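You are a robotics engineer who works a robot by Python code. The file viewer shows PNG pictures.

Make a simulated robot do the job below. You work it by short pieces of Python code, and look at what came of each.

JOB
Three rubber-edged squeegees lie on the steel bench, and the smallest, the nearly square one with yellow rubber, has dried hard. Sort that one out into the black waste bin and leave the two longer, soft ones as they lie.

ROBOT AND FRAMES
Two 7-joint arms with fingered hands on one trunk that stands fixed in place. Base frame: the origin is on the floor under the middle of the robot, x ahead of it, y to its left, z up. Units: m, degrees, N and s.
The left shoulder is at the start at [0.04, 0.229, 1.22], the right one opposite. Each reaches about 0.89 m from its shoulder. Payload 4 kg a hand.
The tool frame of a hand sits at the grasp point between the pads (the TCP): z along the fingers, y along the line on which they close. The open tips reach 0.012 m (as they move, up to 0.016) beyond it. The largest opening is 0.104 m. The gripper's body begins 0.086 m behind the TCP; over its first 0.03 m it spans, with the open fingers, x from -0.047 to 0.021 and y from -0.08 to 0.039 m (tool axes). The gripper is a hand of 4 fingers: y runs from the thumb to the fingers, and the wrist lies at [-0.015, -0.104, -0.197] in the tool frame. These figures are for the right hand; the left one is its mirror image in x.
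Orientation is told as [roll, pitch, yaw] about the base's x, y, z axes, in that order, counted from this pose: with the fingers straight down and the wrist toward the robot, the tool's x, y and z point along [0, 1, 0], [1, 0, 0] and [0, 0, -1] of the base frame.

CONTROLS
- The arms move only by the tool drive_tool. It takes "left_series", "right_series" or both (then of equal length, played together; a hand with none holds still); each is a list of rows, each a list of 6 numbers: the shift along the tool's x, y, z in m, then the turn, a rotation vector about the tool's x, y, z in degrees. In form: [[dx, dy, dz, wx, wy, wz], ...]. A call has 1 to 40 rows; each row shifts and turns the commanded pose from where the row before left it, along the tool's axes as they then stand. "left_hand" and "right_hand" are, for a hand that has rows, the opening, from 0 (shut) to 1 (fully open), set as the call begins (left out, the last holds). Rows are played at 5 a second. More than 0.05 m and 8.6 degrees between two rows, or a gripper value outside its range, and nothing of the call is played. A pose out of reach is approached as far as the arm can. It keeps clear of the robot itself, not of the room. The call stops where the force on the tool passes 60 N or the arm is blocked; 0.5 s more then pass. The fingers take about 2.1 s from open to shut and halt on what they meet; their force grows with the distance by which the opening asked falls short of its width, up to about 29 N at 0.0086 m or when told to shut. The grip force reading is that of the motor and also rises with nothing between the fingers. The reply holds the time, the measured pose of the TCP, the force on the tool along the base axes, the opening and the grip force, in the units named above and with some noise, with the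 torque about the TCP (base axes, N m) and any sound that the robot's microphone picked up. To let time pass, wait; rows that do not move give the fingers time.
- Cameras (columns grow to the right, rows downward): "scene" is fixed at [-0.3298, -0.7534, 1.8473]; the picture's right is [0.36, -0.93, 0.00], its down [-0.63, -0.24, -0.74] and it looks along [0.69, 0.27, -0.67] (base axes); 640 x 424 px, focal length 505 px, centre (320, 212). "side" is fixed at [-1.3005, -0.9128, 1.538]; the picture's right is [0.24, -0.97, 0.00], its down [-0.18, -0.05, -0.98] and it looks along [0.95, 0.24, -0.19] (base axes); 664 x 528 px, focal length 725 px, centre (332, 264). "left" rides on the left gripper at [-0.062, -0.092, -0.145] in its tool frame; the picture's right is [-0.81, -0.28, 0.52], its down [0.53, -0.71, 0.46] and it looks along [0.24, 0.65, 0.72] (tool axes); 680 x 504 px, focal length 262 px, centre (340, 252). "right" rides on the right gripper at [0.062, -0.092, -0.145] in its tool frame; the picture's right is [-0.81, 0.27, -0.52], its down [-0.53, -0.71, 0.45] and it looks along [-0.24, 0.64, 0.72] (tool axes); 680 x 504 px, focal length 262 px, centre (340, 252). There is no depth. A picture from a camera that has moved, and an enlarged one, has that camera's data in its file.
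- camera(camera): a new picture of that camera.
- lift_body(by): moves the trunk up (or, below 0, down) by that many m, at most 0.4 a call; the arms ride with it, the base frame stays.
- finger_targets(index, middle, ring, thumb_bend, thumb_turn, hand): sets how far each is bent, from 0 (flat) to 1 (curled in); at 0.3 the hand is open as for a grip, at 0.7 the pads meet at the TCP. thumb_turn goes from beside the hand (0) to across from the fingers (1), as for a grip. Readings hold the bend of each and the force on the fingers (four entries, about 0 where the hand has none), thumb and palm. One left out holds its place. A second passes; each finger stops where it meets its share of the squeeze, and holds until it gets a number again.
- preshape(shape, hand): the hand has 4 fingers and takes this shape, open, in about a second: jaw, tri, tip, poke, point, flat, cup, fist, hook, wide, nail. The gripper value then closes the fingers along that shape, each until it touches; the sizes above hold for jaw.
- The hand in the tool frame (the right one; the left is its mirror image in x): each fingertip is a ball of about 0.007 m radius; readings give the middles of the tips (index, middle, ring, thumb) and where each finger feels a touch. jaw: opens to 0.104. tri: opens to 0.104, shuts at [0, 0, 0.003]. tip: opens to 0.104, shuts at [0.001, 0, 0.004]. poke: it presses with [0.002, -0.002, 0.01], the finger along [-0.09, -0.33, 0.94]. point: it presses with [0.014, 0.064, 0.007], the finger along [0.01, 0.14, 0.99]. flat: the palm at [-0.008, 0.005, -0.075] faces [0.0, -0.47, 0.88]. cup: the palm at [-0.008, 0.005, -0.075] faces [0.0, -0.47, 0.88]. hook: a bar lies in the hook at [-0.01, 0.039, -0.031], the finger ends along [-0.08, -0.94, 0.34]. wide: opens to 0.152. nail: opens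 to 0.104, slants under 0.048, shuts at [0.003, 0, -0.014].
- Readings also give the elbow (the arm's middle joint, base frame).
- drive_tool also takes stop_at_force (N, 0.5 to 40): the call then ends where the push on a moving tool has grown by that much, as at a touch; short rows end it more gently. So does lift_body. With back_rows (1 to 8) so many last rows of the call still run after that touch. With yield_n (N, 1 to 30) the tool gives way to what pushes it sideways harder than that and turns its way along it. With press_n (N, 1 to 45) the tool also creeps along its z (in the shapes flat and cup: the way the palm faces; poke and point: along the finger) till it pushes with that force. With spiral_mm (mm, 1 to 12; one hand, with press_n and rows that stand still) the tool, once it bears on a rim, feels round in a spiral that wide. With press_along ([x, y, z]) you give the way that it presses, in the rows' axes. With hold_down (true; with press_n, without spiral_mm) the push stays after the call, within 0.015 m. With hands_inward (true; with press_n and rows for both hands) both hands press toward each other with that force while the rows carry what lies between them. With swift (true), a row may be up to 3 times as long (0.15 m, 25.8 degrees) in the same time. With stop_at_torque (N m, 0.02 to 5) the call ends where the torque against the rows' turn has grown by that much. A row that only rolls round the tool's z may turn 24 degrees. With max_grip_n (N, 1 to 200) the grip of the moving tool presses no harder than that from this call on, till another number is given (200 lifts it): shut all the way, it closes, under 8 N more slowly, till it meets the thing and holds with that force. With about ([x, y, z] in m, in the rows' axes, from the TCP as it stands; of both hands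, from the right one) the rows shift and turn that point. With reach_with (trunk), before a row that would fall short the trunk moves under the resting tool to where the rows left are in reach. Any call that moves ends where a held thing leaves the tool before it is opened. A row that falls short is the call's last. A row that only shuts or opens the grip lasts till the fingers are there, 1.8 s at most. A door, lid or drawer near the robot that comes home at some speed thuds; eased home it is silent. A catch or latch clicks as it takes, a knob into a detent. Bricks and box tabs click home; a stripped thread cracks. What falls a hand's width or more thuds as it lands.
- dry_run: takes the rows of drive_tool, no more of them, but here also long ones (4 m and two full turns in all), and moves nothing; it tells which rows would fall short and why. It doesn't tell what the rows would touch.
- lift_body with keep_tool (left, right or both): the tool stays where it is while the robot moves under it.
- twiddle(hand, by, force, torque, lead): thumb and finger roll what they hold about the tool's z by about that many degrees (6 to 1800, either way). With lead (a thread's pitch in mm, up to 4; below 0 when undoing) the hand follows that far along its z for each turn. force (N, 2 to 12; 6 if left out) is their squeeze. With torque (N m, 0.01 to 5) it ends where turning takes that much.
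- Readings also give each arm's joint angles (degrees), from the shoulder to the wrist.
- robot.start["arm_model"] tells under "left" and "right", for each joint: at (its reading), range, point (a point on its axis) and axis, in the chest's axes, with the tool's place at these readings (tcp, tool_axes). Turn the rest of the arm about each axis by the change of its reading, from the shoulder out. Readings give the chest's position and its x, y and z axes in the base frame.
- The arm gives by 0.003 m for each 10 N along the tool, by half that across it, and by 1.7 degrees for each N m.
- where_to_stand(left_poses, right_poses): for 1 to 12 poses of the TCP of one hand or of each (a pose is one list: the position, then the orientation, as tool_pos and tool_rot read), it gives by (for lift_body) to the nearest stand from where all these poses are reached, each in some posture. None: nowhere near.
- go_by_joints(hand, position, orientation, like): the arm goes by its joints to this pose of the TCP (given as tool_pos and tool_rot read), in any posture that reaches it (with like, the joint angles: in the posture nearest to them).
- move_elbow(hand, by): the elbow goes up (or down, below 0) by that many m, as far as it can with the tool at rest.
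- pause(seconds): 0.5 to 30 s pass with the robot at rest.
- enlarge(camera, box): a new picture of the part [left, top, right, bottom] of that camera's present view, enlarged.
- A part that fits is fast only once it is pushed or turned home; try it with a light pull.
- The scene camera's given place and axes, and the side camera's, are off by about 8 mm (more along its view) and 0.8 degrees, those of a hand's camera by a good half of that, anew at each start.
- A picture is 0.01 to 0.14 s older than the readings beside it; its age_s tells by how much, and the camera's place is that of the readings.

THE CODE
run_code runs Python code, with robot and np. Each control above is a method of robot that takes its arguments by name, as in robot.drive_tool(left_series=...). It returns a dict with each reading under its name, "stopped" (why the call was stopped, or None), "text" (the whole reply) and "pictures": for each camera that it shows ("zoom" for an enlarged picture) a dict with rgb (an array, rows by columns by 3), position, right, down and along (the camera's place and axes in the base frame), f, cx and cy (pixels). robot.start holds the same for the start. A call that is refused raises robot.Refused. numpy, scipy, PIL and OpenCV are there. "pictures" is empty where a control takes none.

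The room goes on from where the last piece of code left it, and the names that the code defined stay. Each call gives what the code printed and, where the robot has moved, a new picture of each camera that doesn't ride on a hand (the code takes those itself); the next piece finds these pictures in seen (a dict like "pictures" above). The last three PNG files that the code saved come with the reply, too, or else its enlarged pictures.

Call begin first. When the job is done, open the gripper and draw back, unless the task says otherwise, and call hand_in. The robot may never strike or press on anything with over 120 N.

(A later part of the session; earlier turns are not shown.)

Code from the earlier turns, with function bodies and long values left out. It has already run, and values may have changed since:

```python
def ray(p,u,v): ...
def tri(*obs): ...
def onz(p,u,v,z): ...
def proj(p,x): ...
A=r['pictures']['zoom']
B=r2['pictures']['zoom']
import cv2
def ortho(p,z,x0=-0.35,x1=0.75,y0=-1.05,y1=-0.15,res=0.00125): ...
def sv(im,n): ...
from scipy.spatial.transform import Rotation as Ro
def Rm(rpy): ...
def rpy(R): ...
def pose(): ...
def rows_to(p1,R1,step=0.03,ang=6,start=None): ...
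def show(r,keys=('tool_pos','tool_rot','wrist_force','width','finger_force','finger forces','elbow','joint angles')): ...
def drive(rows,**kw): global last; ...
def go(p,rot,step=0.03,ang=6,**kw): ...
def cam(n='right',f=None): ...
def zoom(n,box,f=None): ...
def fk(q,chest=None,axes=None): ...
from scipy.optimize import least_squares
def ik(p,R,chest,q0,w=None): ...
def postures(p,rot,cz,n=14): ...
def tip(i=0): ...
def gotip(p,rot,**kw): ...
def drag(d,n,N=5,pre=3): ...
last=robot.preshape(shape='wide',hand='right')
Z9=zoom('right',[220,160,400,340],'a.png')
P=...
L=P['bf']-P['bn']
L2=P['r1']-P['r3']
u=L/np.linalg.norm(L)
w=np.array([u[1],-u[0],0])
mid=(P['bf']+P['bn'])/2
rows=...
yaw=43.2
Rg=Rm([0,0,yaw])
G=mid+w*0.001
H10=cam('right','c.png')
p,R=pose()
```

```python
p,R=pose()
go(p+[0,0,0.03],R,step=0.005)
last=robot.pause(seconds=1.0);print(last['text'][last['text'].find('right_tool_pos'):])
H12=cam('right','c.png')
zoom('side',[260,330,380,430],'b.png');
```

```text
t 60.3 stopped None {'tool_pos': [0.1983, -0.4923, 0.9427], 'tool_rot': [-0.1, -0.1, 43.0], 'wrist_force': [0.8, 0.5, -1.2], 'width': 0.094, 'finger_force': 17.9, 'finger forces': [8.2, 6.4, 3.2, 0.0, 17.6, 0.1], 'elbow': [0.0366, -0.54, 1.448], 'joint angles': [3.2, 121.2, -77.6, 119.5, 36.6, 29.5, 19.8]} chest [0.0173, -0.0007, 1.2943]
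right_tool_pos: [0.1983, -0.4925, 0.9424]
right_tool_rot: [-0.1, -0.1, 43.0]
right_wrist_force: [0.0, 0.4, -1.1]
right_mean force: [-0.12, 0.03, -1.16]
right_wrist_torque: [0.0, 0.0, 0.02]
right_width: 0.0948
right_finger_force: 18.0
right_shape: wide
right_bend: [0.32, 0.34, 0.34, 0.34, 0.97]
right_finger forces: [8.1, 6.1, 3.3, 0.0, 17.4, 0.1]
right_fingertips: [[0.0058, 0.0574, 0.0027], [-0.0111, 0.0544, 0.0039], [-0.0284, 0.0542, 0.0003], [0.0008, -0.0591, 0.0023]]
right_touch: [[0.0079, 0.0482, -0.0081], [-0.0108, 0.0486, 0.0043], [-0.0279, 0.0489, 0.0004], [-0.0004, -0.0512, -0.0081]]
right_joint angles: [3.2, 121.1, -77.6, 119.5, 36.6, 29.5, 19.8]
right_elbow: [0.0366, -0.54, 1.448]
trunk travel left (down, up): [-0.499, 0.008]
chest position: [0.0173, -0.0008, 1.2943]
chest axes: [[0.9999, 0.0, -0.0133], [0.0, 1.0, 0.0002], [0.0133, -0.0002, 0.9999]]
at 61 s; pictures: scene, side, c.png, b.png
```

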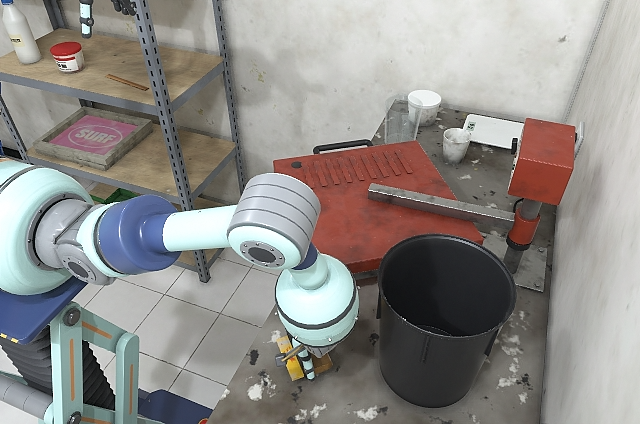

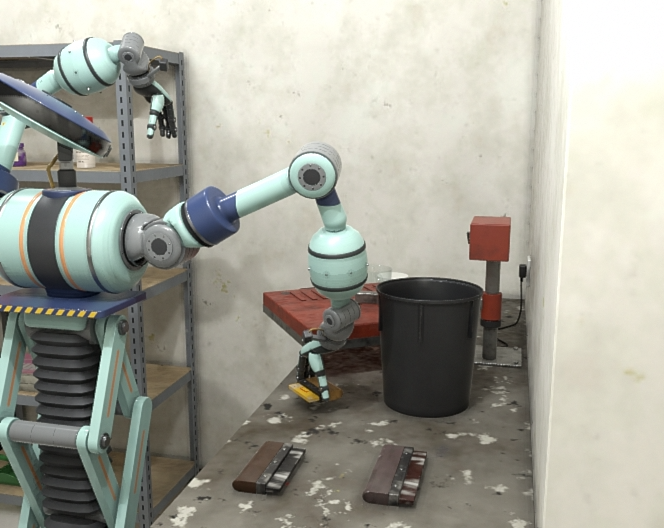

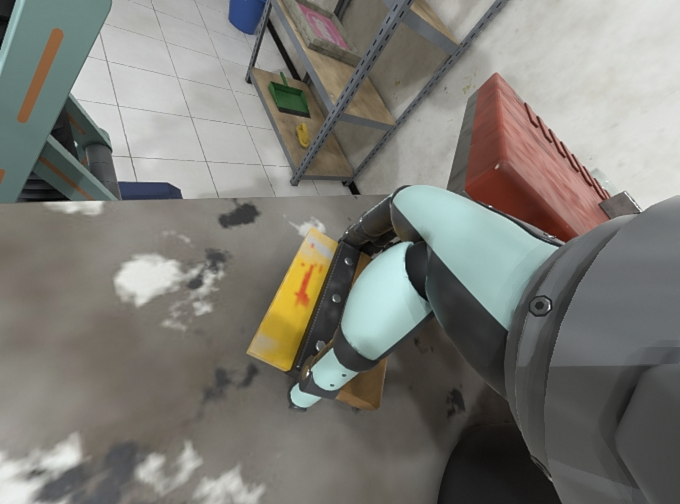

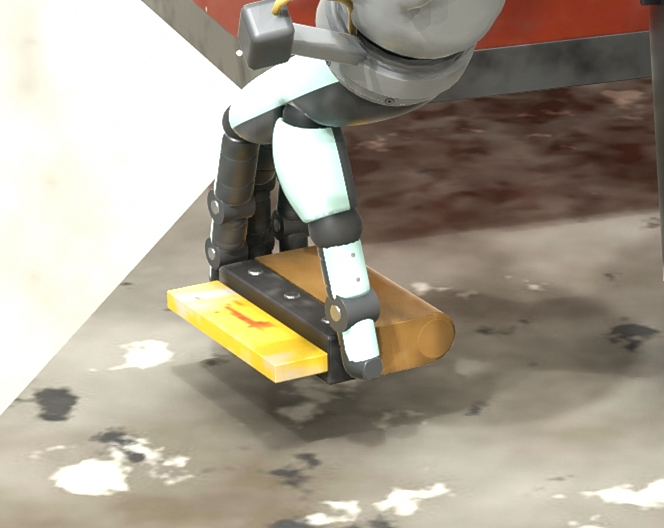

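```python
p,R=pose()
rows=rows_to([0.195,-0.50,1.24],Rg,0.015)
t=robot.dry_run(right_series=rows)['text'];print(t)
if 'every row is in reach' in t:
    drive(rows)
H13=cam('right','c.png')
Bs=zoom('scene',[360,215,540,415],'a.png');Bd=zoom('side',[350,260,510,425],'b.png')
```

```text
every row is in reach
right fingertips at the last pose, as now bent (base frame): [[0.234, -0.457, 1.238], [0.244, -0.472, 1.237], [0.255, -0.484, 1.241], [0.154, -0.541, 1.239]]
t 62.6 stopped stopped in row 5 (right hand): the held thing left the tool; the commanded pose is now the measured one {'tool_pos': [0.1991, -0.4949, 0.9863], 'tool_rot': [-0.1, -0.1, 43.0], 'wrist_force': [-0.3, -0.4, 0.4], 'width': 0.0735, 'finger_force': 0.0, 'finger forces': [0.0, 0.0, 0.0, 0.1, 0.1, 0.0], 'elbow': [0.0357, -0.5194, 1.4859], 'joint angles': [2.6, 129.0, -76.8, 122.7, 35.4, 33.5, 23.6]} chest [0.0176, -0.0002, 1.2931]
at 63 s; pictures: scene, side, c.png, a.png, b.png
```

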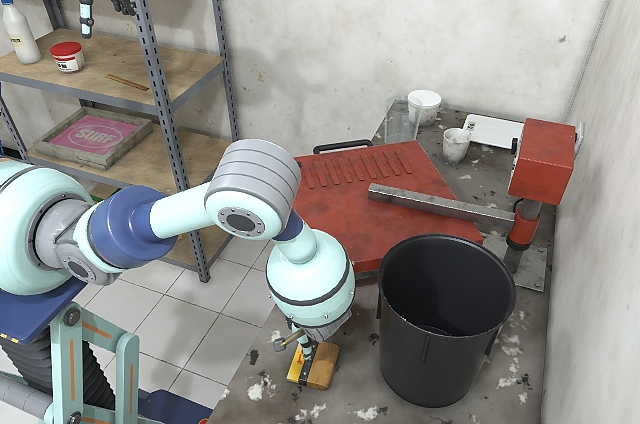

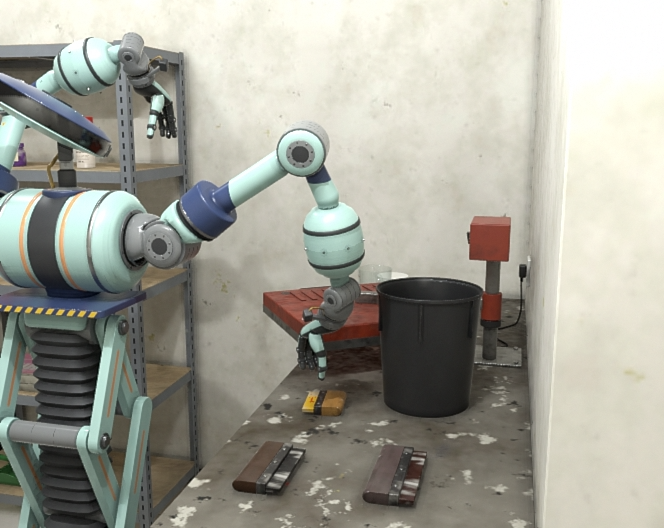

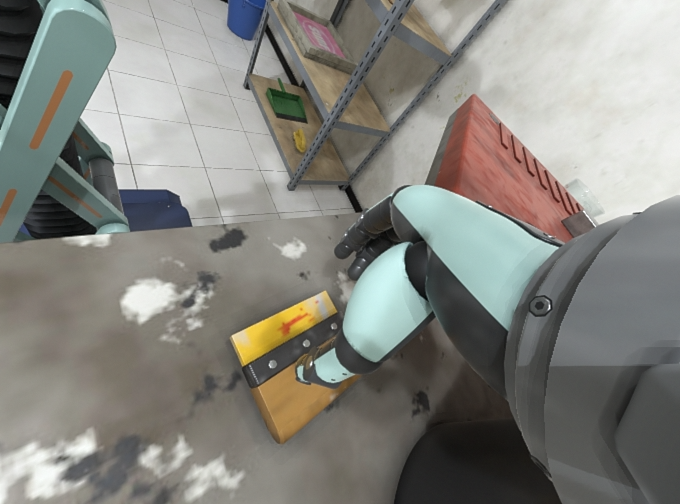

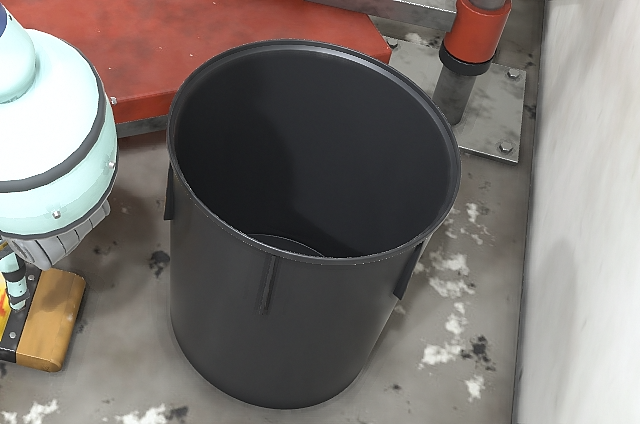

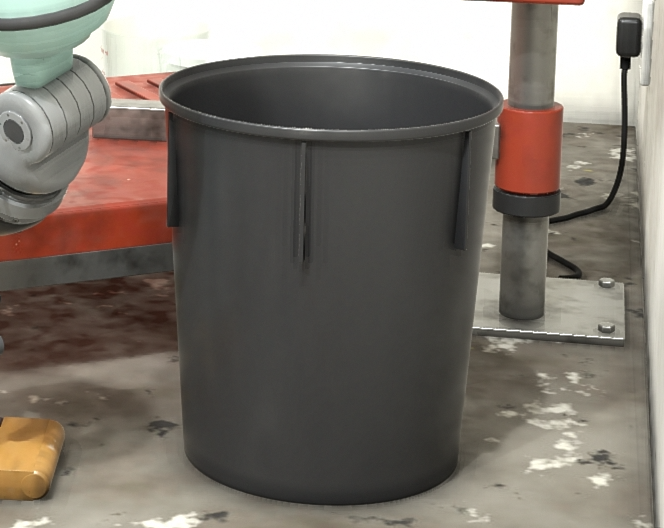

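```python
print(last['text'][last['text'].find('right_tool_pos'):])
go([0.17,-0.53,1.0],[0,0,5],step=0.015,ang=5,right_hand=0.87)
H14=cam('right','c.png')
Z14=zoom('right',[200,190,400,390],'a.png')
zoom('side',[270,340,380,440],'b.png');
```

```text
right_tool_pos: [0.1991, -0.4949, 0.9863]
right_tool_rot: [-0.1, -0.1, 43.0]
right_wrist_force: [-0.3, -0.4, 0.4]
right_wrist_torque: [0.02, 0.01, 0.03]
right_width: 0.0735
right_finger_force: 0.0
right_shape: wide
right_bend: [0.38, 0.47, 0.41, 0.41, 0.99]
right_finger forces: [0.0, 0.0, 0.0, 0.1, 0.1, 0.0]
right_fingertips: [[0.0059, 0.048, 0.0041], [-0.0116, 0.0372, 0.0045], [-0.0271, 0.0452, -0.0004], [-0.0003, -0.0456, 0.003]]
right_joint angles: [2.6, 129.0, -76.8, 122.7, 35.4, 33.5, 23.6]
right_elbow: [0.0357, -0.5194, 1.4859]
right joints allow a turn about the tool's z of: [30.0, -200.0]
trunk travel left (down, up): [-0.499, 0.008]
chest position: [0.0176, -0.0002, 1.2931]
chest axes: [[0.9999, 0.0, -0.0132], [0.0, 1.0, 0.0006], [0.0132, -0.0006, 0.9999]]
stopped in row 5 (right hand): the held thing left the tool; the commanded pose is now the measured one
t 67.1 stopped None {'tool_pos': [0.1698, -0.5283, 1.0019], 'tool_rot': [0.0, -0.1, 5.1], 'wrist_force': [0.0, -0.2, 0.2], 'width': 0.1315, 'finger_force': 0.1, 'finger forces': [0.0, 0.0, 0.1, 0.0, 0.1, 0.0], 'elbow': [-0.0574, -0.4973, 1.4949], 'joint angles': [25.4, 134.6, -96.1, 129.6, 61.0, 18.8, 20.8]} chest [0.018, 0.0001, 1.2941]
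at 67 s; pictures: scene, side, c.png, a.png, b.png
```

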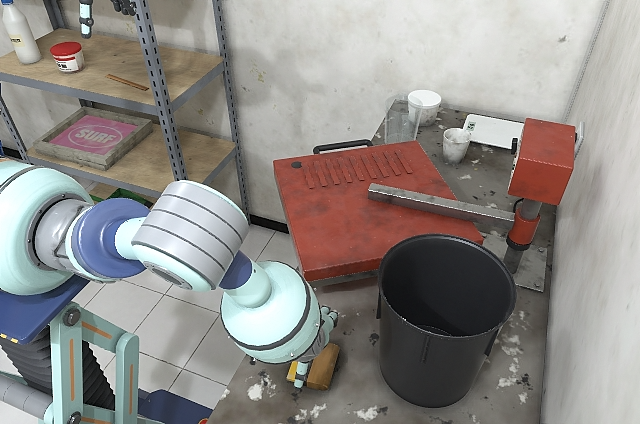

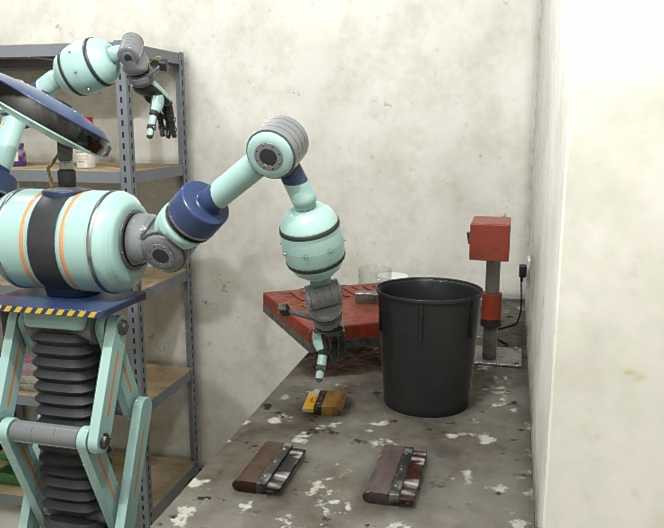

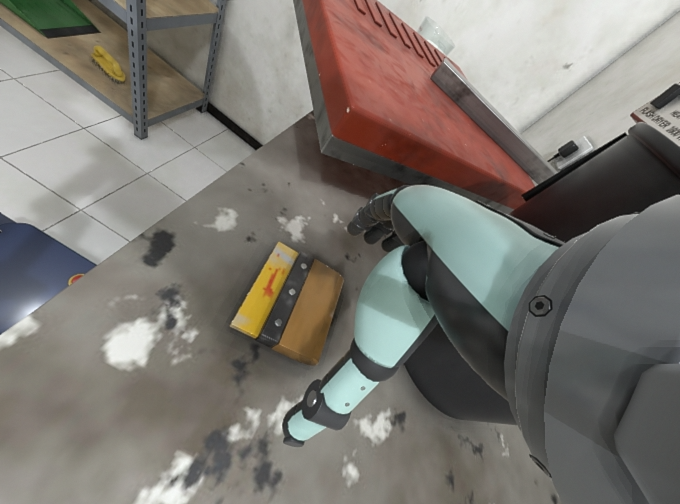

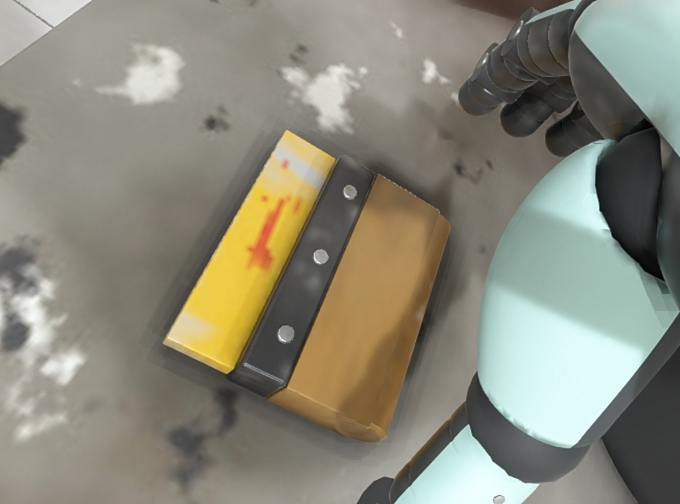

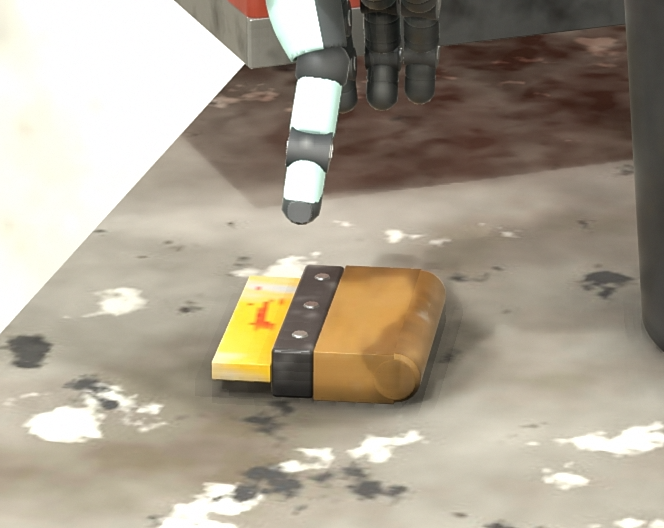

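```python
P={n:onz(Z14,u_,v_,z) for n,(u_,v_,z) in dict(yf=(287,130,.915),yn=(166,341,.915),bf=(377,174,.922),bn=(286,384,.922),wf=(439,209,.922),wn=(372,424,.922),r1=(350,191,.923),r3=(286,333,.923)).items()}
L=P['bf']-P['bn'];L2=P['r1']-P['r3'];L3=P['yf']-P['yn']
angs=[np.degrees(np.arctan2(a[1],a[0])) for a in (L,L2,L3)];print(np.linalg.norm(L),angs)
yaw=float(np.mean(angs));u=np.array([np.cos(np.radians(yaw)),np.sin(np.radians(yaw)),0]);w=np.array([u[1],-u[0],0])
mid=(P['bf']+P['bn'])/2;print(mid)
G=mid+w*0.004;G[2]=0.9115;Rg=Rm([0,0,yaw])
go(G+[0,0,0.035],Rg,step=0.01,stop_at_force=4)
go(G,Rg,step=0.005,stop_at_force=4)
def hand(): print({k:last.get('right_'+k) for k in ('width','finger forces','fingertips','touch','mean force','wrist_torque')})
if not last['stopped']:
    drive([[0.]*6]*8,right_hand=0.0,max_grip_n=14);hand()
cam('right','c.png')
zoom('side',[270,340,380,440],'b.png');
```

```text
0.09582200298802745 [np.float64(6.154281891669068), np.float64(6.467326766938236), np.float64(6.54463920859031)]
[ 0.1987 -0.5162  0.922 ]
t 70.1 stopped None {'tool_pos': [0.2, -0.5186, 0.9464], 'tool_rot': [0.0, 0.2, 6.1], 'wrist_force': [-0.4, 1.1, -0.1], 'width': 0.1322, 'finger_force': 0.1, 'finger forces': [0.1, 0.1, 0.1, 0.1, 0.0, 0.0], 'elbow': [-0.084, -0.5293, 1.4149], 'joint angles': [43.6, 124.8, -103.8, 126.4, 66.5, 5.1, 10.5]} chest [0.0177, -0.0, 1.2941]
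t 72.6 stopped None {'tool_pos': [0.1989, -0.521, 0.9114], 'tool_rot': [0.0, 0.1, 6.1], 'wrist_force': [1.1, 0.1, 0.0], 'width': 0.1322, 'finger_force': 0.1, 'finger forces': [0.0, 0.1, 0.0, 0.0, 0.1, 0.1], 'elbow': [-0.0964, -0.5375, 1.3681], 'joint angles': [56.6, 121.7, -114.6, 122.8, 64.8, 1.5, 7.5]} chest [0.0177, 0.0001, 1.2941]
t 75.8 stopped None {'tool_pos': [0.2007, -0.5207, 0.9131], 'tool_rot': [0.2, -0.6, 6.1], 'wrist_force': [0.4, -0.1, 3.4], 'width': 0.1023, 'finger_force': 14.3, 'finger forces': [11.0, 5.1, 2.4, 0.1, 15.9, 0.0], 'elbow': [-0.095, -0.5381, 1.3692], 'joint angles': [55.8, 121.6, -114.2, 122.7, 65.0, 2.5, 7.7]} chest [0.0175, 0.0004, 1.2941]
{'width': 0.1023, 'finger forces': [11.0, 5.1, 2.4, 0.1, 15.9, 0.0], 'fingertips': [[0.0068, 0.0598, 0.0027], [-0.0113, 0.0551, 0.0048], [-0.0282, 0.0547, 0.0], [-0.0006, -0.058, 0.0024]], 'touch': [[0.0068, 0.0508, -0.0087], [-0.011, 0.0502, 0.0029], [-0.0268, 0.05, -0.0001], [0.0011, -0.0504, -0.0097]], 'mean force': [-0.22, -0.28, 1.68], 'wrist_torque': [0.13, -0.17, -0.02]}
at 76 s; pictures: scene, side, c.png, b.png
```

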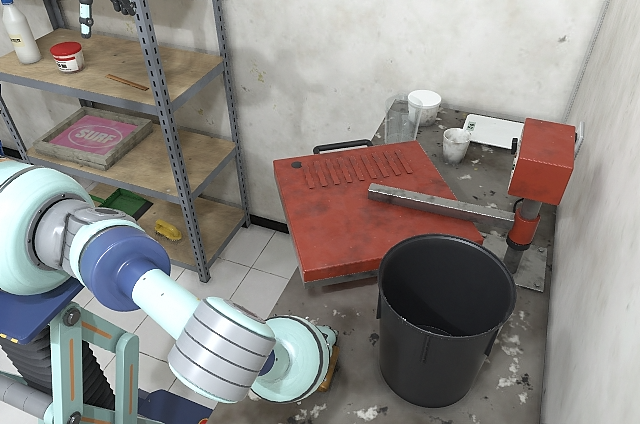

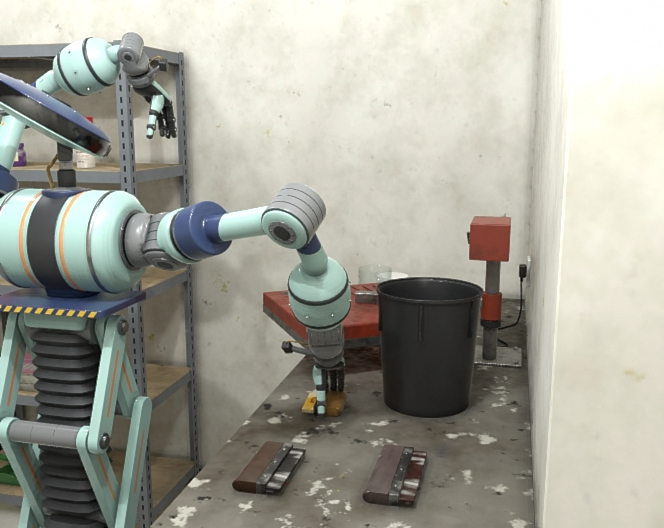

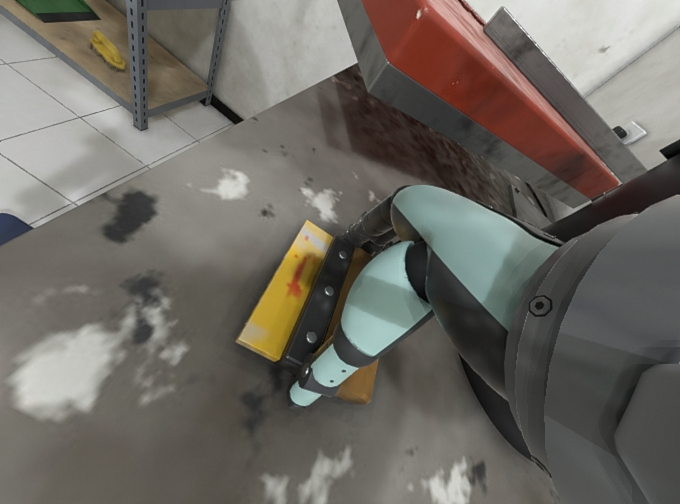

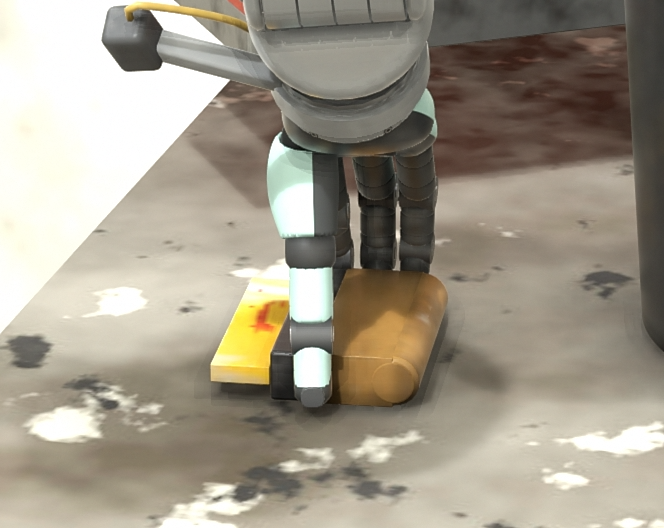

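```python
p,R=pose()
go(p+[0,0,0.015],Rg,step=0.003);hand()
T0=zoom('right',[220,200,420,420],'a.png')
for i in range(3):
    last=robot.pause(seconds=2.0);hand()
drive([[0,0,-0.008,0,0,0],[0,0,0.008,0,0,0]]*3+[[0.]*6]*2);hand()
T1=zoom('right',[220,200,420,420],'c.png')
zoom('side',[270,340,380,440],'b.png');
```

```text
t 77.5 stopped None {'tool_pos': [0.1987, -0.5225, 0.9264], 'tool_rot': [-0.6, 0.4, 6.5], 'wrist_force': [0.1, 0.6, -1.2], 'width': 0.0973, 'finger_force': 14.4, 'finger forces': [9.2, 4.4, 1.8, 0.0, 15.7, 0.0], 'elbow': [-0.0913, -0.5329, 1.3897], 'joint angles': [51.4, 122.9, -109.8, 124.4, 65.3, 2.0, 8.4]} chest [0.016, -0.0005, 1.2934]
{'width': 0.0973, 'finger forces': [9.2, 4.4, 1.8, 0.0, 15.7, 0.0], 'fingertips': [[0.0068, 0.0598, 0.0027], [-0.0113, 0.0551, 0.0048], [-0.0282, 0.0547, 0.0], [-0.0006, -0.058, 0.0024]], 'touch': [[0.0061, 0.0498, -0.0073], [-0.0114, 0.0503, 0.0038], [-0.0276, 0.0496, 0.0002], [0.0016, -0.0502, -0.0102]], 'mean force': None, 'wrist_torque': [0.01, -0.02, 0.01]}
{'width': 0.1025, 'finger forces': [8.5, 5.0, 1.8, 0.0, 15.7, 0.1], 'fingertips': [[0.0068, 0.0598, 0.0027], [-0.0113, 0.0551, 0.0048], [-0.0268, 0.0545, 0.0011], [0.0004, -0.0578, 0.0022]], 'touch': [[0.0059, 0.05, -0.007], [-0.011, 0.0498, 0.0038], [-0.0266, 0.0501, 0.0002], [0.0006, -0.0502, -0.0087]], 'mean force': [0.02, -0.08, -1.26], 'wrist_torque': [0.01, -0.01, 0.02]}
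{'width': 0.102, 'finger forces': [9.8, 5.0, 2.1, 0.0, 17.4, 0.1], 'fingertips': [[0.0068, 0.0598, 0.0027], [-0.0108, 0.0546, 0.0042], [-0.0277, 0.055, 0.0009], [0.0, -0.0577, 0.0022]], 'touch': [[0.0063, 0.0508, -0.0056], [-0.0107, 0.0495, 0.0033], [-0.0285, 0.05, 0.0002], [-0.0002, -0.0502, -0.0103]], 'mean force': [-0.05, -0.08, -1.14], 'wrist_torque': [0.03, -0.02, -0.01]}
{'width': 0.0968, 'finger forces': [9.7, 4.9, 2.1, 0.0, 17.0, 0.0], 'fingertips': [[0.0059, 0.0586, 0.0019], [-0.0113, 0.0545, 0.0038], [-0.0282, 0.0544, -0.0008], [0.0006, -0.058, 0.0016]], 'touch': [[0.0056, 0.0493, -0.0067], [-0.0111, 0.0483, 0.0044], [-0.0284, 0.0483, 0.0002], [0.001, -0.0495, -0.0094]], 'mean force': [0.08, 0.02, -1.4], 'wrist_torque': [0.02, 0.0, -0.01]}
t 85.1 stopped None {'tool_pos': [0.1989, -0.5233, 0.9271], 'tool_rot': [-0.6, 0.3, 6.6], 'wrist_force': [-0.2, -0.1, -1.6], 'width': 0.0967, 'finger_force': 14.8, 'finger forces': [9.7, 5.0, 2.3, 0.0, 17.1, 0.0], 'elbow': [-0.092, -0.5344, 1.3908], 'joint angles': [50.8, 122.9, -109.4, 124.3, 65.3, 2.4, 8.5]} chest [0.0161, -0.0008, 1.2934]
{'width': 0.0967, 'finger forces': [9.7, 5.0, 2.3, 0.0, 17.1, 0.0], 'fingertips': [[0.0059, 0.0586, 0.0019], [-0.0113, 0.0545, 0.0038], [-0.0282, 0.0544, -0.0008], [0.0008, -0.0582, 0.002]], 'touch': [[0.006, 0.0508, -0.0059], [-0.0109, 0.0497, 0.004], [-0.0283, 0.0501, 0.0002], [0.0009, -0.0502, -0.0099]], 'mean force': [-0.2, -0.1, -1.56], 'wrist_torque': [0.03, -0.02, 0.02]}
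at 85 s; pictures: scene, side, a.png, c.png, b.png
```

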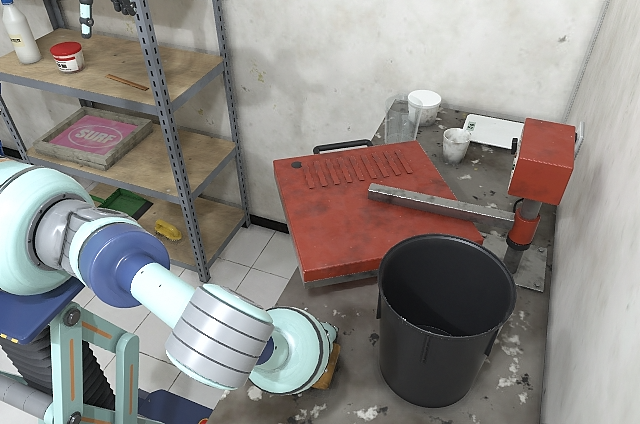

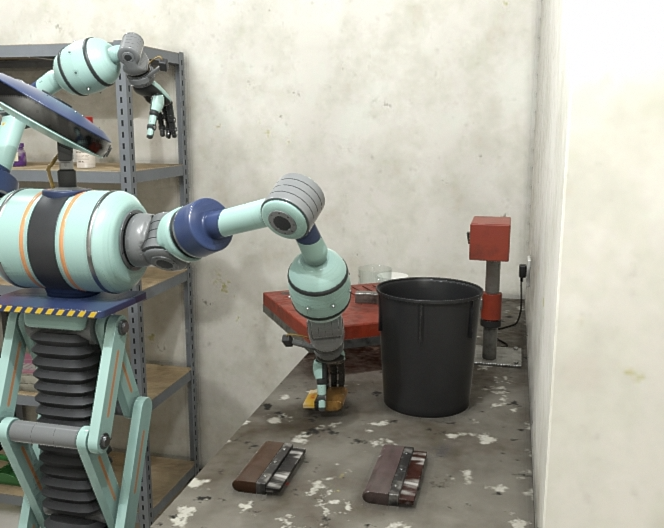

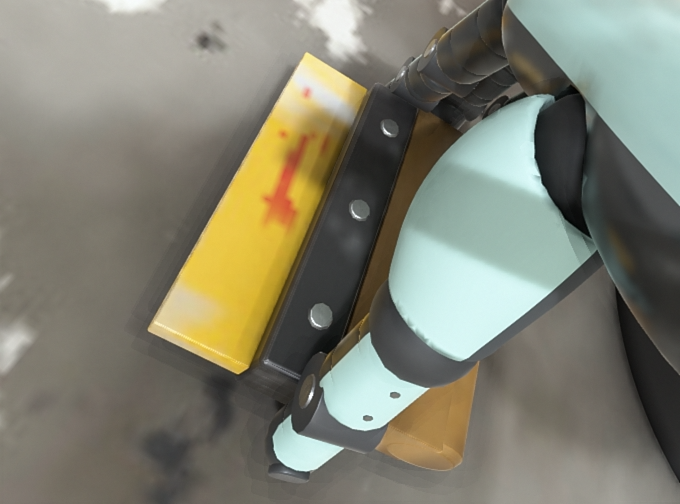

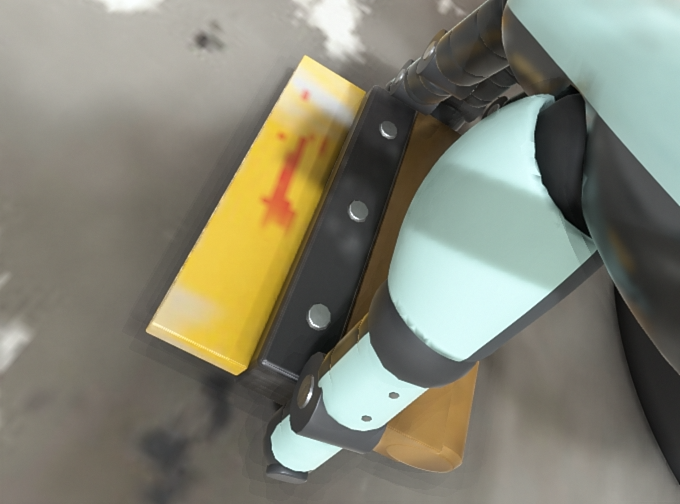

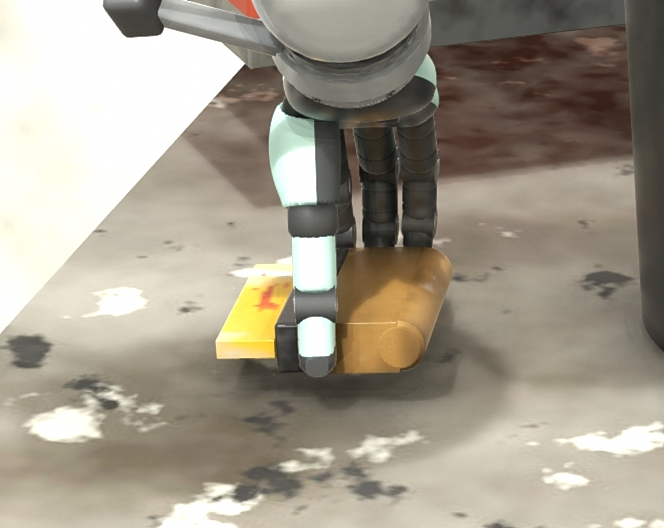

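```python
K={'yn':[0.2855,-0.500,0.915],'yf':[0.3355,-0.417,0.915],'r1':[0.357,-0.4477,0.922],'r2':[0.341,-0.476,0.922],'r3':[0.3243,-0.504,0.922],'pl':[0.3195,-0.448,0.983]}
oa={'yn':(286,325),'yf':(176,208),'r1':(244,187),'r2':(280,225),'r3':(319,264),'pl':(211,165)}
ob={'yn':(295,352),'yf':(149,298),'r1':(224,274),'r2':(272,291),'r3':(322,307),'pl':(200,176)}
def adj(p,x):
    Rr=Ro.from_rotvec(x[:3]).as_matrix();q=dict(p)
    for k in('right','down','along'):q[k]=Rr@p[k]
    q['position']=p['position']+x[3:];return q
def calib(p,o):
    return least_squares(lambda x:np.r_[np.concatenate([(proj(adj(p,x),K[k])-o[k])/3 for k in o]),x[:3]/0.01,x[3:]/0.008],np.zeros(6)).x
xa=calib(A,oa);xb=calib(B,ob);print(xa,xb)
Bs2=adj(Bs,xa);Bd2=adj(Bd,xb)
rs=[(167,135),(280,39),(462,165),(340,263),(200,68),(400,68),(215,222),(430,236)]
rd=[(160,93),(503,103),(330,55),(330,133),(220,120),(450,125),(220,65),(450,70)]
th=np.linspace(0,2*np.pi,1440)
def res(x):
    C=np.stack([x[0]+x[3]*np.cos(th),x[1]+x[3]*np.sin(th),np.full_like(th,x[2])],1);out=[]
    for p,o in((Bs2,rs),(Bd2,rd)):
        d=C-p['position'];ww=d@p['along'];uv=np.stack([p['cx']+p['f']*(d@p['right'])/ww,p['cy']+p['f']*(d@p['down'])/ww],1)
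        out+=[np.linalg.norm(uv-a,axis=1).min() for a in o]
    return np.array(out)
s=least_squares(res,[0.287,-0.738,1.166,0.118],diff_step=1e-3);BIN=s.x;print(BIN,s.fun.round(1))
im=H14['rgb'].copy()
for a in th[::8]:
    for rr,zz in((BIN[3],BIN[2]),(0.093,0.9)):
        q=proj(H14,[BIN[0]+rr*np.cos(a),BIN[1]+rr*np.sin(a),zz]);cv2.circle(im,(int(q[0]),int(q[1])),1,(0,255,0),-1)
sv(im,'a.png')
p,R=pose()
for yw in (6,-20,-45):
  for tilt in (0,22):
    R2=Rm([0,tilt,yw]);U=np.array([0.20,-0.55,1.23]);O=np.array([BIN[0],BIN[1],1.24]);D=np.array([BIN[0],BIN[1],0.98])
    rows=rows_to(U,Rg,0.04)+rows_to(O,R2,0.04,start=(U,Rg))+rows_to(D,R2,0.04,start=(O,R2))
    print(yw,tilt,robot.dry_run(right_series=rows)['text'][:150])
```

```text
[ 0.0106 -0.0019  0.0043  0.0016  0.0055  0.0001] [ 0.0017  0.0043  0.0006  0.0033  0.0029 -0.0019]
[ 0.2887 -0.7359  1.1659  0.1192] [0.9 0.3 1.2 0.2 0.9 3.2 2.8 0.2 1.1 0.3 1.  0.6 1.5 1.  2.9 0.3]
6 0 every row is in reach
right fingertips at the last pose, as now bent (base frame): [[0.347, -0.722, 0.977], [0.344, -0.74, 0.975], [0.347, -0.757, 0.9
6 22 every row is in reach
right fingertips at the last pose, as now bent (base frame): [[0.342, -0.723, 0.955], [0.339, -0.74, 0.955], [0.343, -0.757, 0.9
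-20 0 every row is in reach
right fingertips at the last pose, as now bent (base frame): [[0.347, -0.749, 0.977], [0.336, -0.763, 0.975], [0.332, -0.78, 0.9
-20 22 every row is in reach
right fingertips at the last pose, as now bent (base frame): [[0.342, -0.747, 0.954], [0.331, -0.761, 0.954], [0.328, -0.778, 0.
-45 0 every row is in reach
right fingertips at the last pose, as now bent (base frame): [[0.335, -0.772, 0.976], [0.32, -0.781, 0.974], [0.309, -0.793, 0.9
-45 22 every row is in reach
right fingertips at the last pose, as now bent (base frame): [[0.332, -0.768, 0.954], [0.316, -0.776, 0.954], [0.306, -0.79, 0.9
at 85 s; pictures: scene, side, a.png
```

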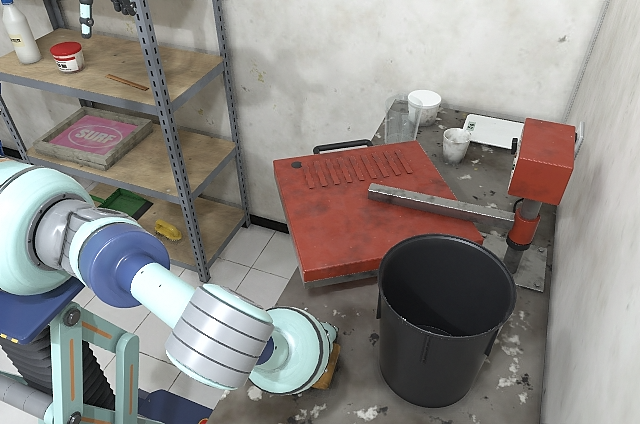

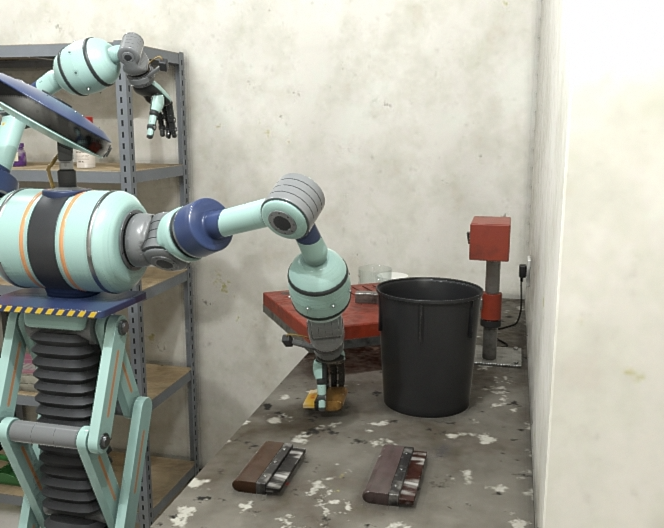

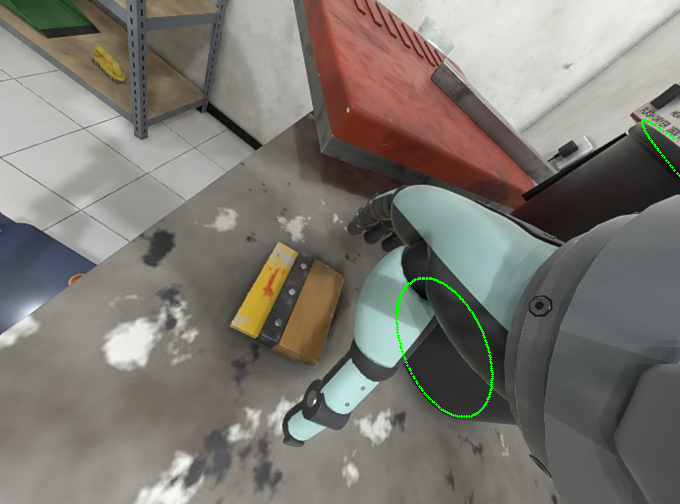

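```python
go([0.205,-0.53,1.0],Rg,step=0.006);hand()
T2=zoom('right',[220,200,420,420],'c.png')
zoom('side',[260,300,380,420],'b.png');
```

```text
t 88.6 stopped None {'tool_pos': [0.2052, -0.5293, 0.9999], 'tool_rot': [0.0, 0.2, 6.5], 'wrist_force': [-0.3, 0.2, -1.3], 'width': 0.1026, 'finger_force': 14.2, 'finger forces': [7.3, 5.5, 2.5, 0.0, 15.6, 0.0], 'elbow': [-0.0376, -0.5084, 1.4844], 'joint angles': [22.4, 131.7, -88.4, 128.1, 62.4, 15.6, 23.5]} chest [0.0163, -0.0006, 1.2934]
{'width': 0.1026, 'finger forces': [7.3, 5.5, 2.5, 0.0, 15.6, 0.0], 'fingertips': [[0.0067, 0.0594, 0.0029], [-0.0103, 0.0553, 0.0052], [-0.0282, 0.0544, -0.0008], [0.0, -0.058, 0.0013]], 'touch': [[0.0058, 0.0508, -0.0062], [-0.0113, 0.0501, 0.0038], [-0.0288, 0.05, -0.0003], [0.0, -0.0503, -0.0088]], 'mean force': None, 'wrist_torque': [0.02, 0.04, 0.02]}
at 89 s; pictures: scene, side, c.png, b.png
```

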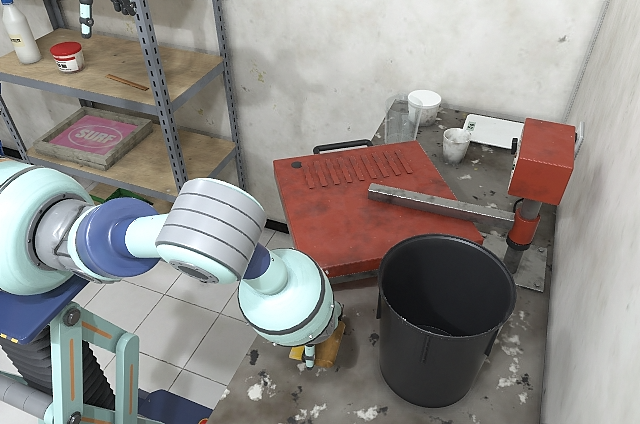

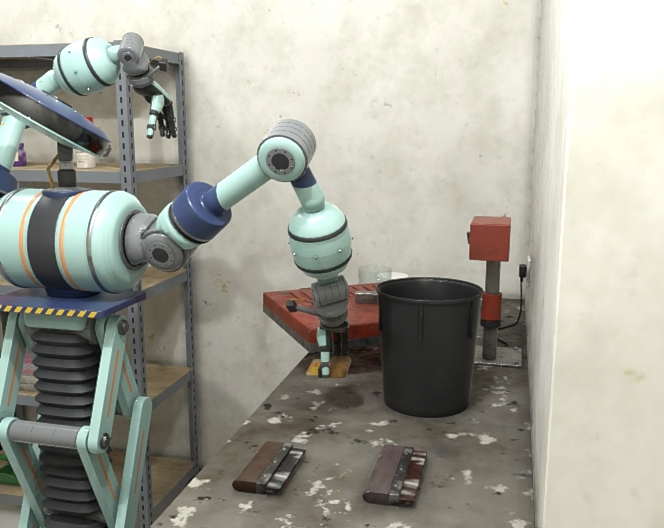

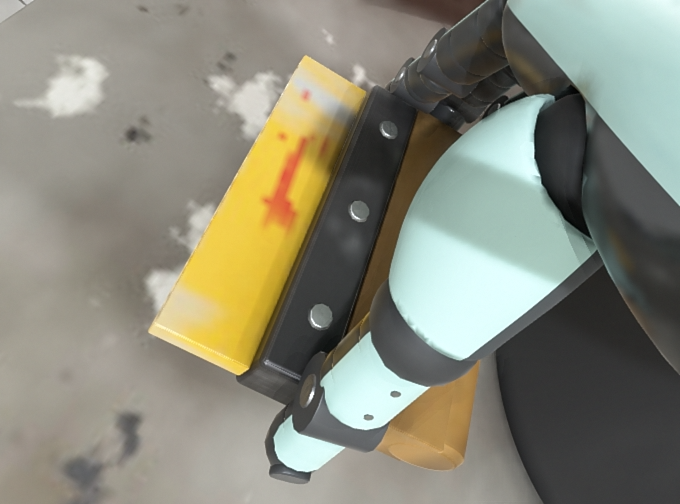

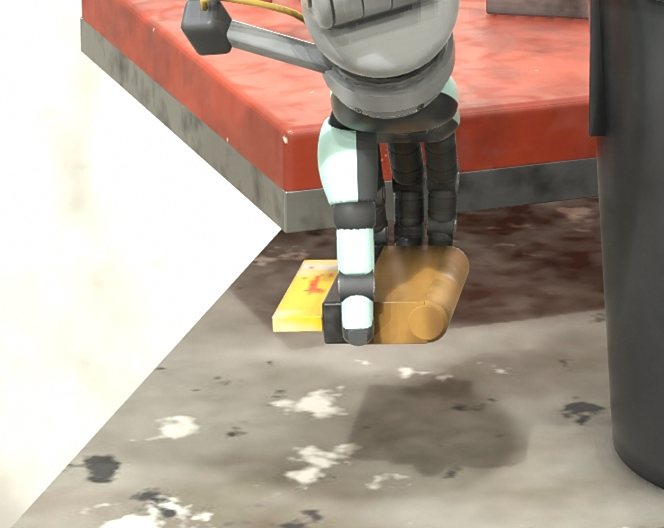

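```python
U=np.array([0.21,-0.54,1.22]);O=np.array([BIN[0],BIN[1],1.22])
rows=rows_to(U,Rg,0.008)
t=robot.dry_run(right_series=rows)['text'];print(t[:200])
if 'every row is in reach' in t:
    drive(rows);hand()
    if not last['stopped'] and last['right_tool_pos'][2]>1.21:
        go(O,Rg,step=0.009);hand()
H15=cam('right','c.png')
zoom('side',[330,170,530,370],'b.png');
```

```text
every row is in reach
right fingertips at the last pose, as now bent (base frame): [[0.267, -0.529, 1.218], [0.265, -0.546, 1.216], [0.267, -0.563, 1.221], [0.152, -0.549, 1.218]]
t 94.6 stopped None {'tool_pos': [0.2086, -0.5415, 1.2207], 'tool_rot': [0.2, -0.2, 6.5], 'wrist_force': [0.5, -0.3, -1.0], 'width': 0.1016, 'finger_force': 14.1, 'finger forces': [6.9, 6.0, 2.5, 0.0, 15.9, 0.1], 'elbow': [-0.1958, -0.4292, 1.4445], 'joint angles': [59.9, 148.9, -64.8, 123.8, -42.2, 50.1, 143.2]} chest [0.0163, -0.0006, 1.2934]
{'width': 0.1016, 'finger forces': [6.9, 6.0, 2.5, 0.0, 15.9, 0.1], 'fingertips': [[0.0067, 0.0594, 0.0029], [-0.0103, 0.0553, 0.0052], [-0.0282, 0.0544, -0.0008], [0.0001, -0.0582, 0.0016]], 'touch': [[0.0065, 0.0513, -0.0048], [-0.0111, 0.049, 0.0052], [-0.0281, 0.0503, 0.0001], [0.0006, -0.049, -0.0091]], 'mean force': None, 'wrist_torque': [-0.02, -0.02, 0.02]}
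t 100.6 stopped None {'tool_pos': [0.2896, -0.7344, 1.2203], 'tool_rot': [0.1, 0.3, 6.5], 'wrist_force': [0.3, 0.3, -1.5], 'width': 0.1015, 'finger_force': 14.1, 'finger forces': [6.8, 5.8, 2.9, 0.0, 15.6, 0.0], 'elbow': [-0.0585, -0.5433, 1.4024], 'joint angles': [48.3, 119.3, -56.3, 74.4, -42.2, 65.6, 128.7]} chest [0.0173, -0.0006, 1.292]
{'width': 0.1015, 'finger forces': [6.8, 5.8, 2.9, 0.0, 15.6, 0.0], 'fingertips': [[0.0067, 0.0594, 0.0029], [-0.0103, 0.0553, 0.0052], [-0.0282, 0.0544, -0.0008], [0.0001, -0.0582, 0.0016]], 'touch': [[0.0063, 0.051, -0.0041], [-0.0113, 0.0501, 0.0048], [-0.0275, 0.0492, 0.0], [0.0013, -0.0498, -0.0096]], 'mean force': None, 'wrist_torque': [0.02, -0.01, 0.0]}
at 101 s; pictures: scene, side, c.png, b.png
```

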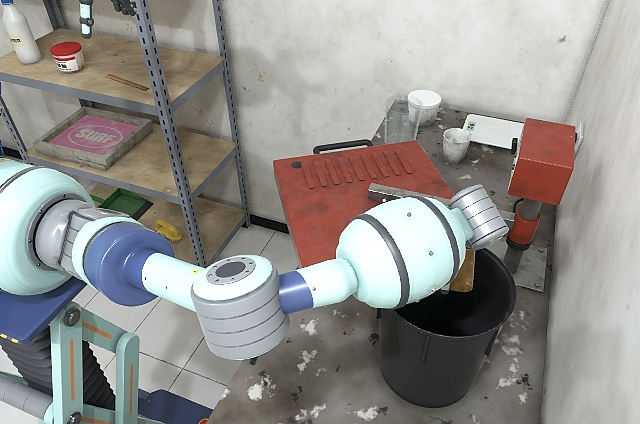

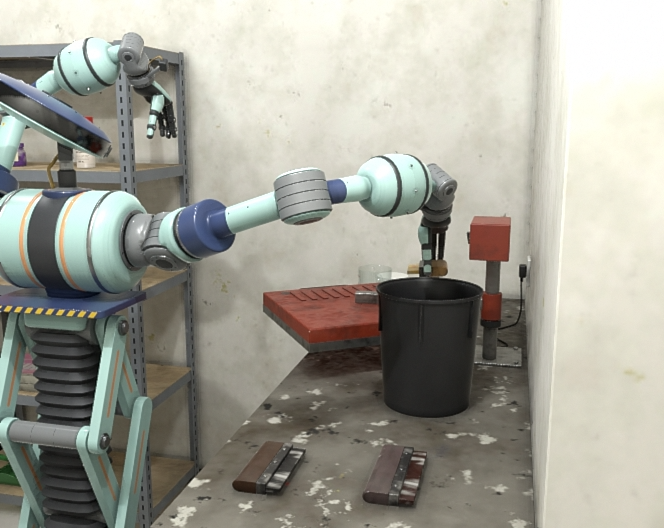

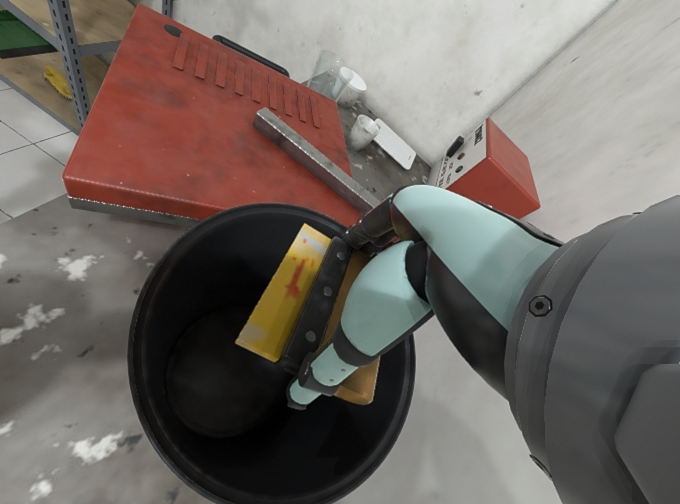

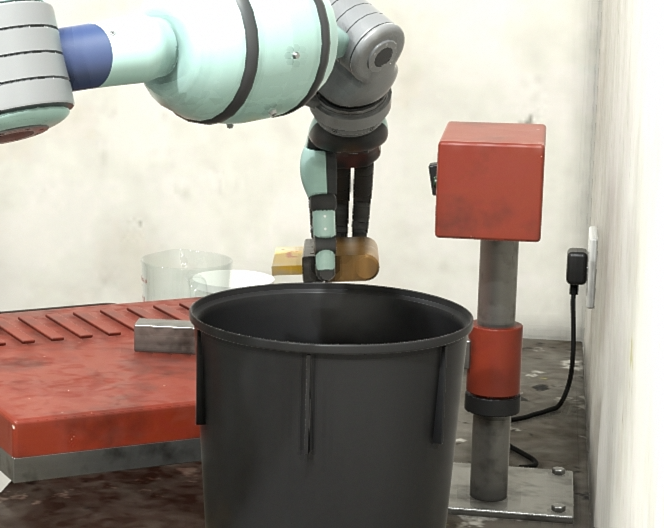

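```python
Rb=Rm([0,22,0]);C=np.array([BIN[0]-0.008,BIN[1]-0.002,0])
go(C+[0,0,1.17],Rb,step=0.008,ang=2.5)
last=robot.move_elbow(hand='right',by=0.12);show(last)
go(C+[0,0,1.07],Rb,step=0.01,stop_at_force=4);hand()
print(fk(last['right_joint angles'])[2])
H16=cam('right','c.png')
zoom('side',[330,170,530,370],'b.png');
```

```text
t 103.1 stopped None {'tool_pos': [0.2794, -0.7396, 1.169], 'tool_rot': [0.2, 21.6, 0.1], 'wrist_force': [1.0, 0.4, -1.3], 'width': 0.0988, 'finger_force': 14.0, 'finger forces': [7.3, 6.2, 3.1, 0.1, 16.3, 0.1], 'elbow': [-0.0019, -0.5493, 1.4137], 'joint angles': [29.8, 115.0, -46.6, 71.9, -55.0, 71.2, 142.6]} chest [0.0184, -0.0, 1.2939]
t 104.9 stopped None {'tool_pos': [0.2821, -0.7379, 1.1686], 'tool_rot': [0.2, 21.5, 0.2], 'wrist_force': [0.1, -0.3, -1.2], 'width': 0.099, 'finger_force': 13.9, 'finger forces': [6.3, 6.2, 3.5, 0.0, 15.2, 0.0], 'elbow': [0.0957, -0.496, 1.5093], 'joint angles': [-9.7, 133.8, -56.4, 72.0, 0.4, 56.7, 112.1]} chest [0.0186, -0.0001, 1.2946]
t 109.2 stopped None {'tool_pos': [0.2793, -0.7407, 1.071], 'tool_rot': [0.2, 22.2, 0.2], 'wrist_force': [-1.0, 0.2, -1.3], 'width': 0.1001, 'finger_force': 13.6, 'finger forces': [6.1, 6.3, 3.4, 0.0, 15.5, 0.0], 'elbow': [0.103, -0.5235, 1.4661], 'joint angles': [-14.6, 125.6, -53.9, 74.5, -0.6, 46.0, 110.4]} chest [0.0181, -0.0005, 1.2949]
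{'width': 0.1001, 'finger forces': [6.1, 6.3, 3.4, 0.0, 15.5, 0.0], 'fingertips': [[0.0067, 0.0594, 0.0029], [-0.0103, 0.0553, 0.0052], [-0.0284, 0.0551, -0.0003], [-0.0012, -0.0575, 0.0023]], 'touch': [[0.0057, 0.0517, -0.0055], [-0.011, 0.049, 0.0047], [-0.028, 0.0502, -0.0006], [0.0008, -0.0486, -0.0075]], 'mean force': None, 'wrist_torque': [-0.01, -0.03, 0.03]}
[[ 0.042  -0.1584  1.2952]
 [ 0.042  -0.2294  1.2952]
 [ 0.0572 -0.3134  1.3534]
 [ 0.1049 -0.5238  1.4653]
 [ 0.1492 -0.6115  1.4271]
 [ 0.2412 -0.7553  1.2971]
 [ 0.2559 -0.7551  1.2441]]
at 109 s; pictures: scene, side, c.png, b.png
```

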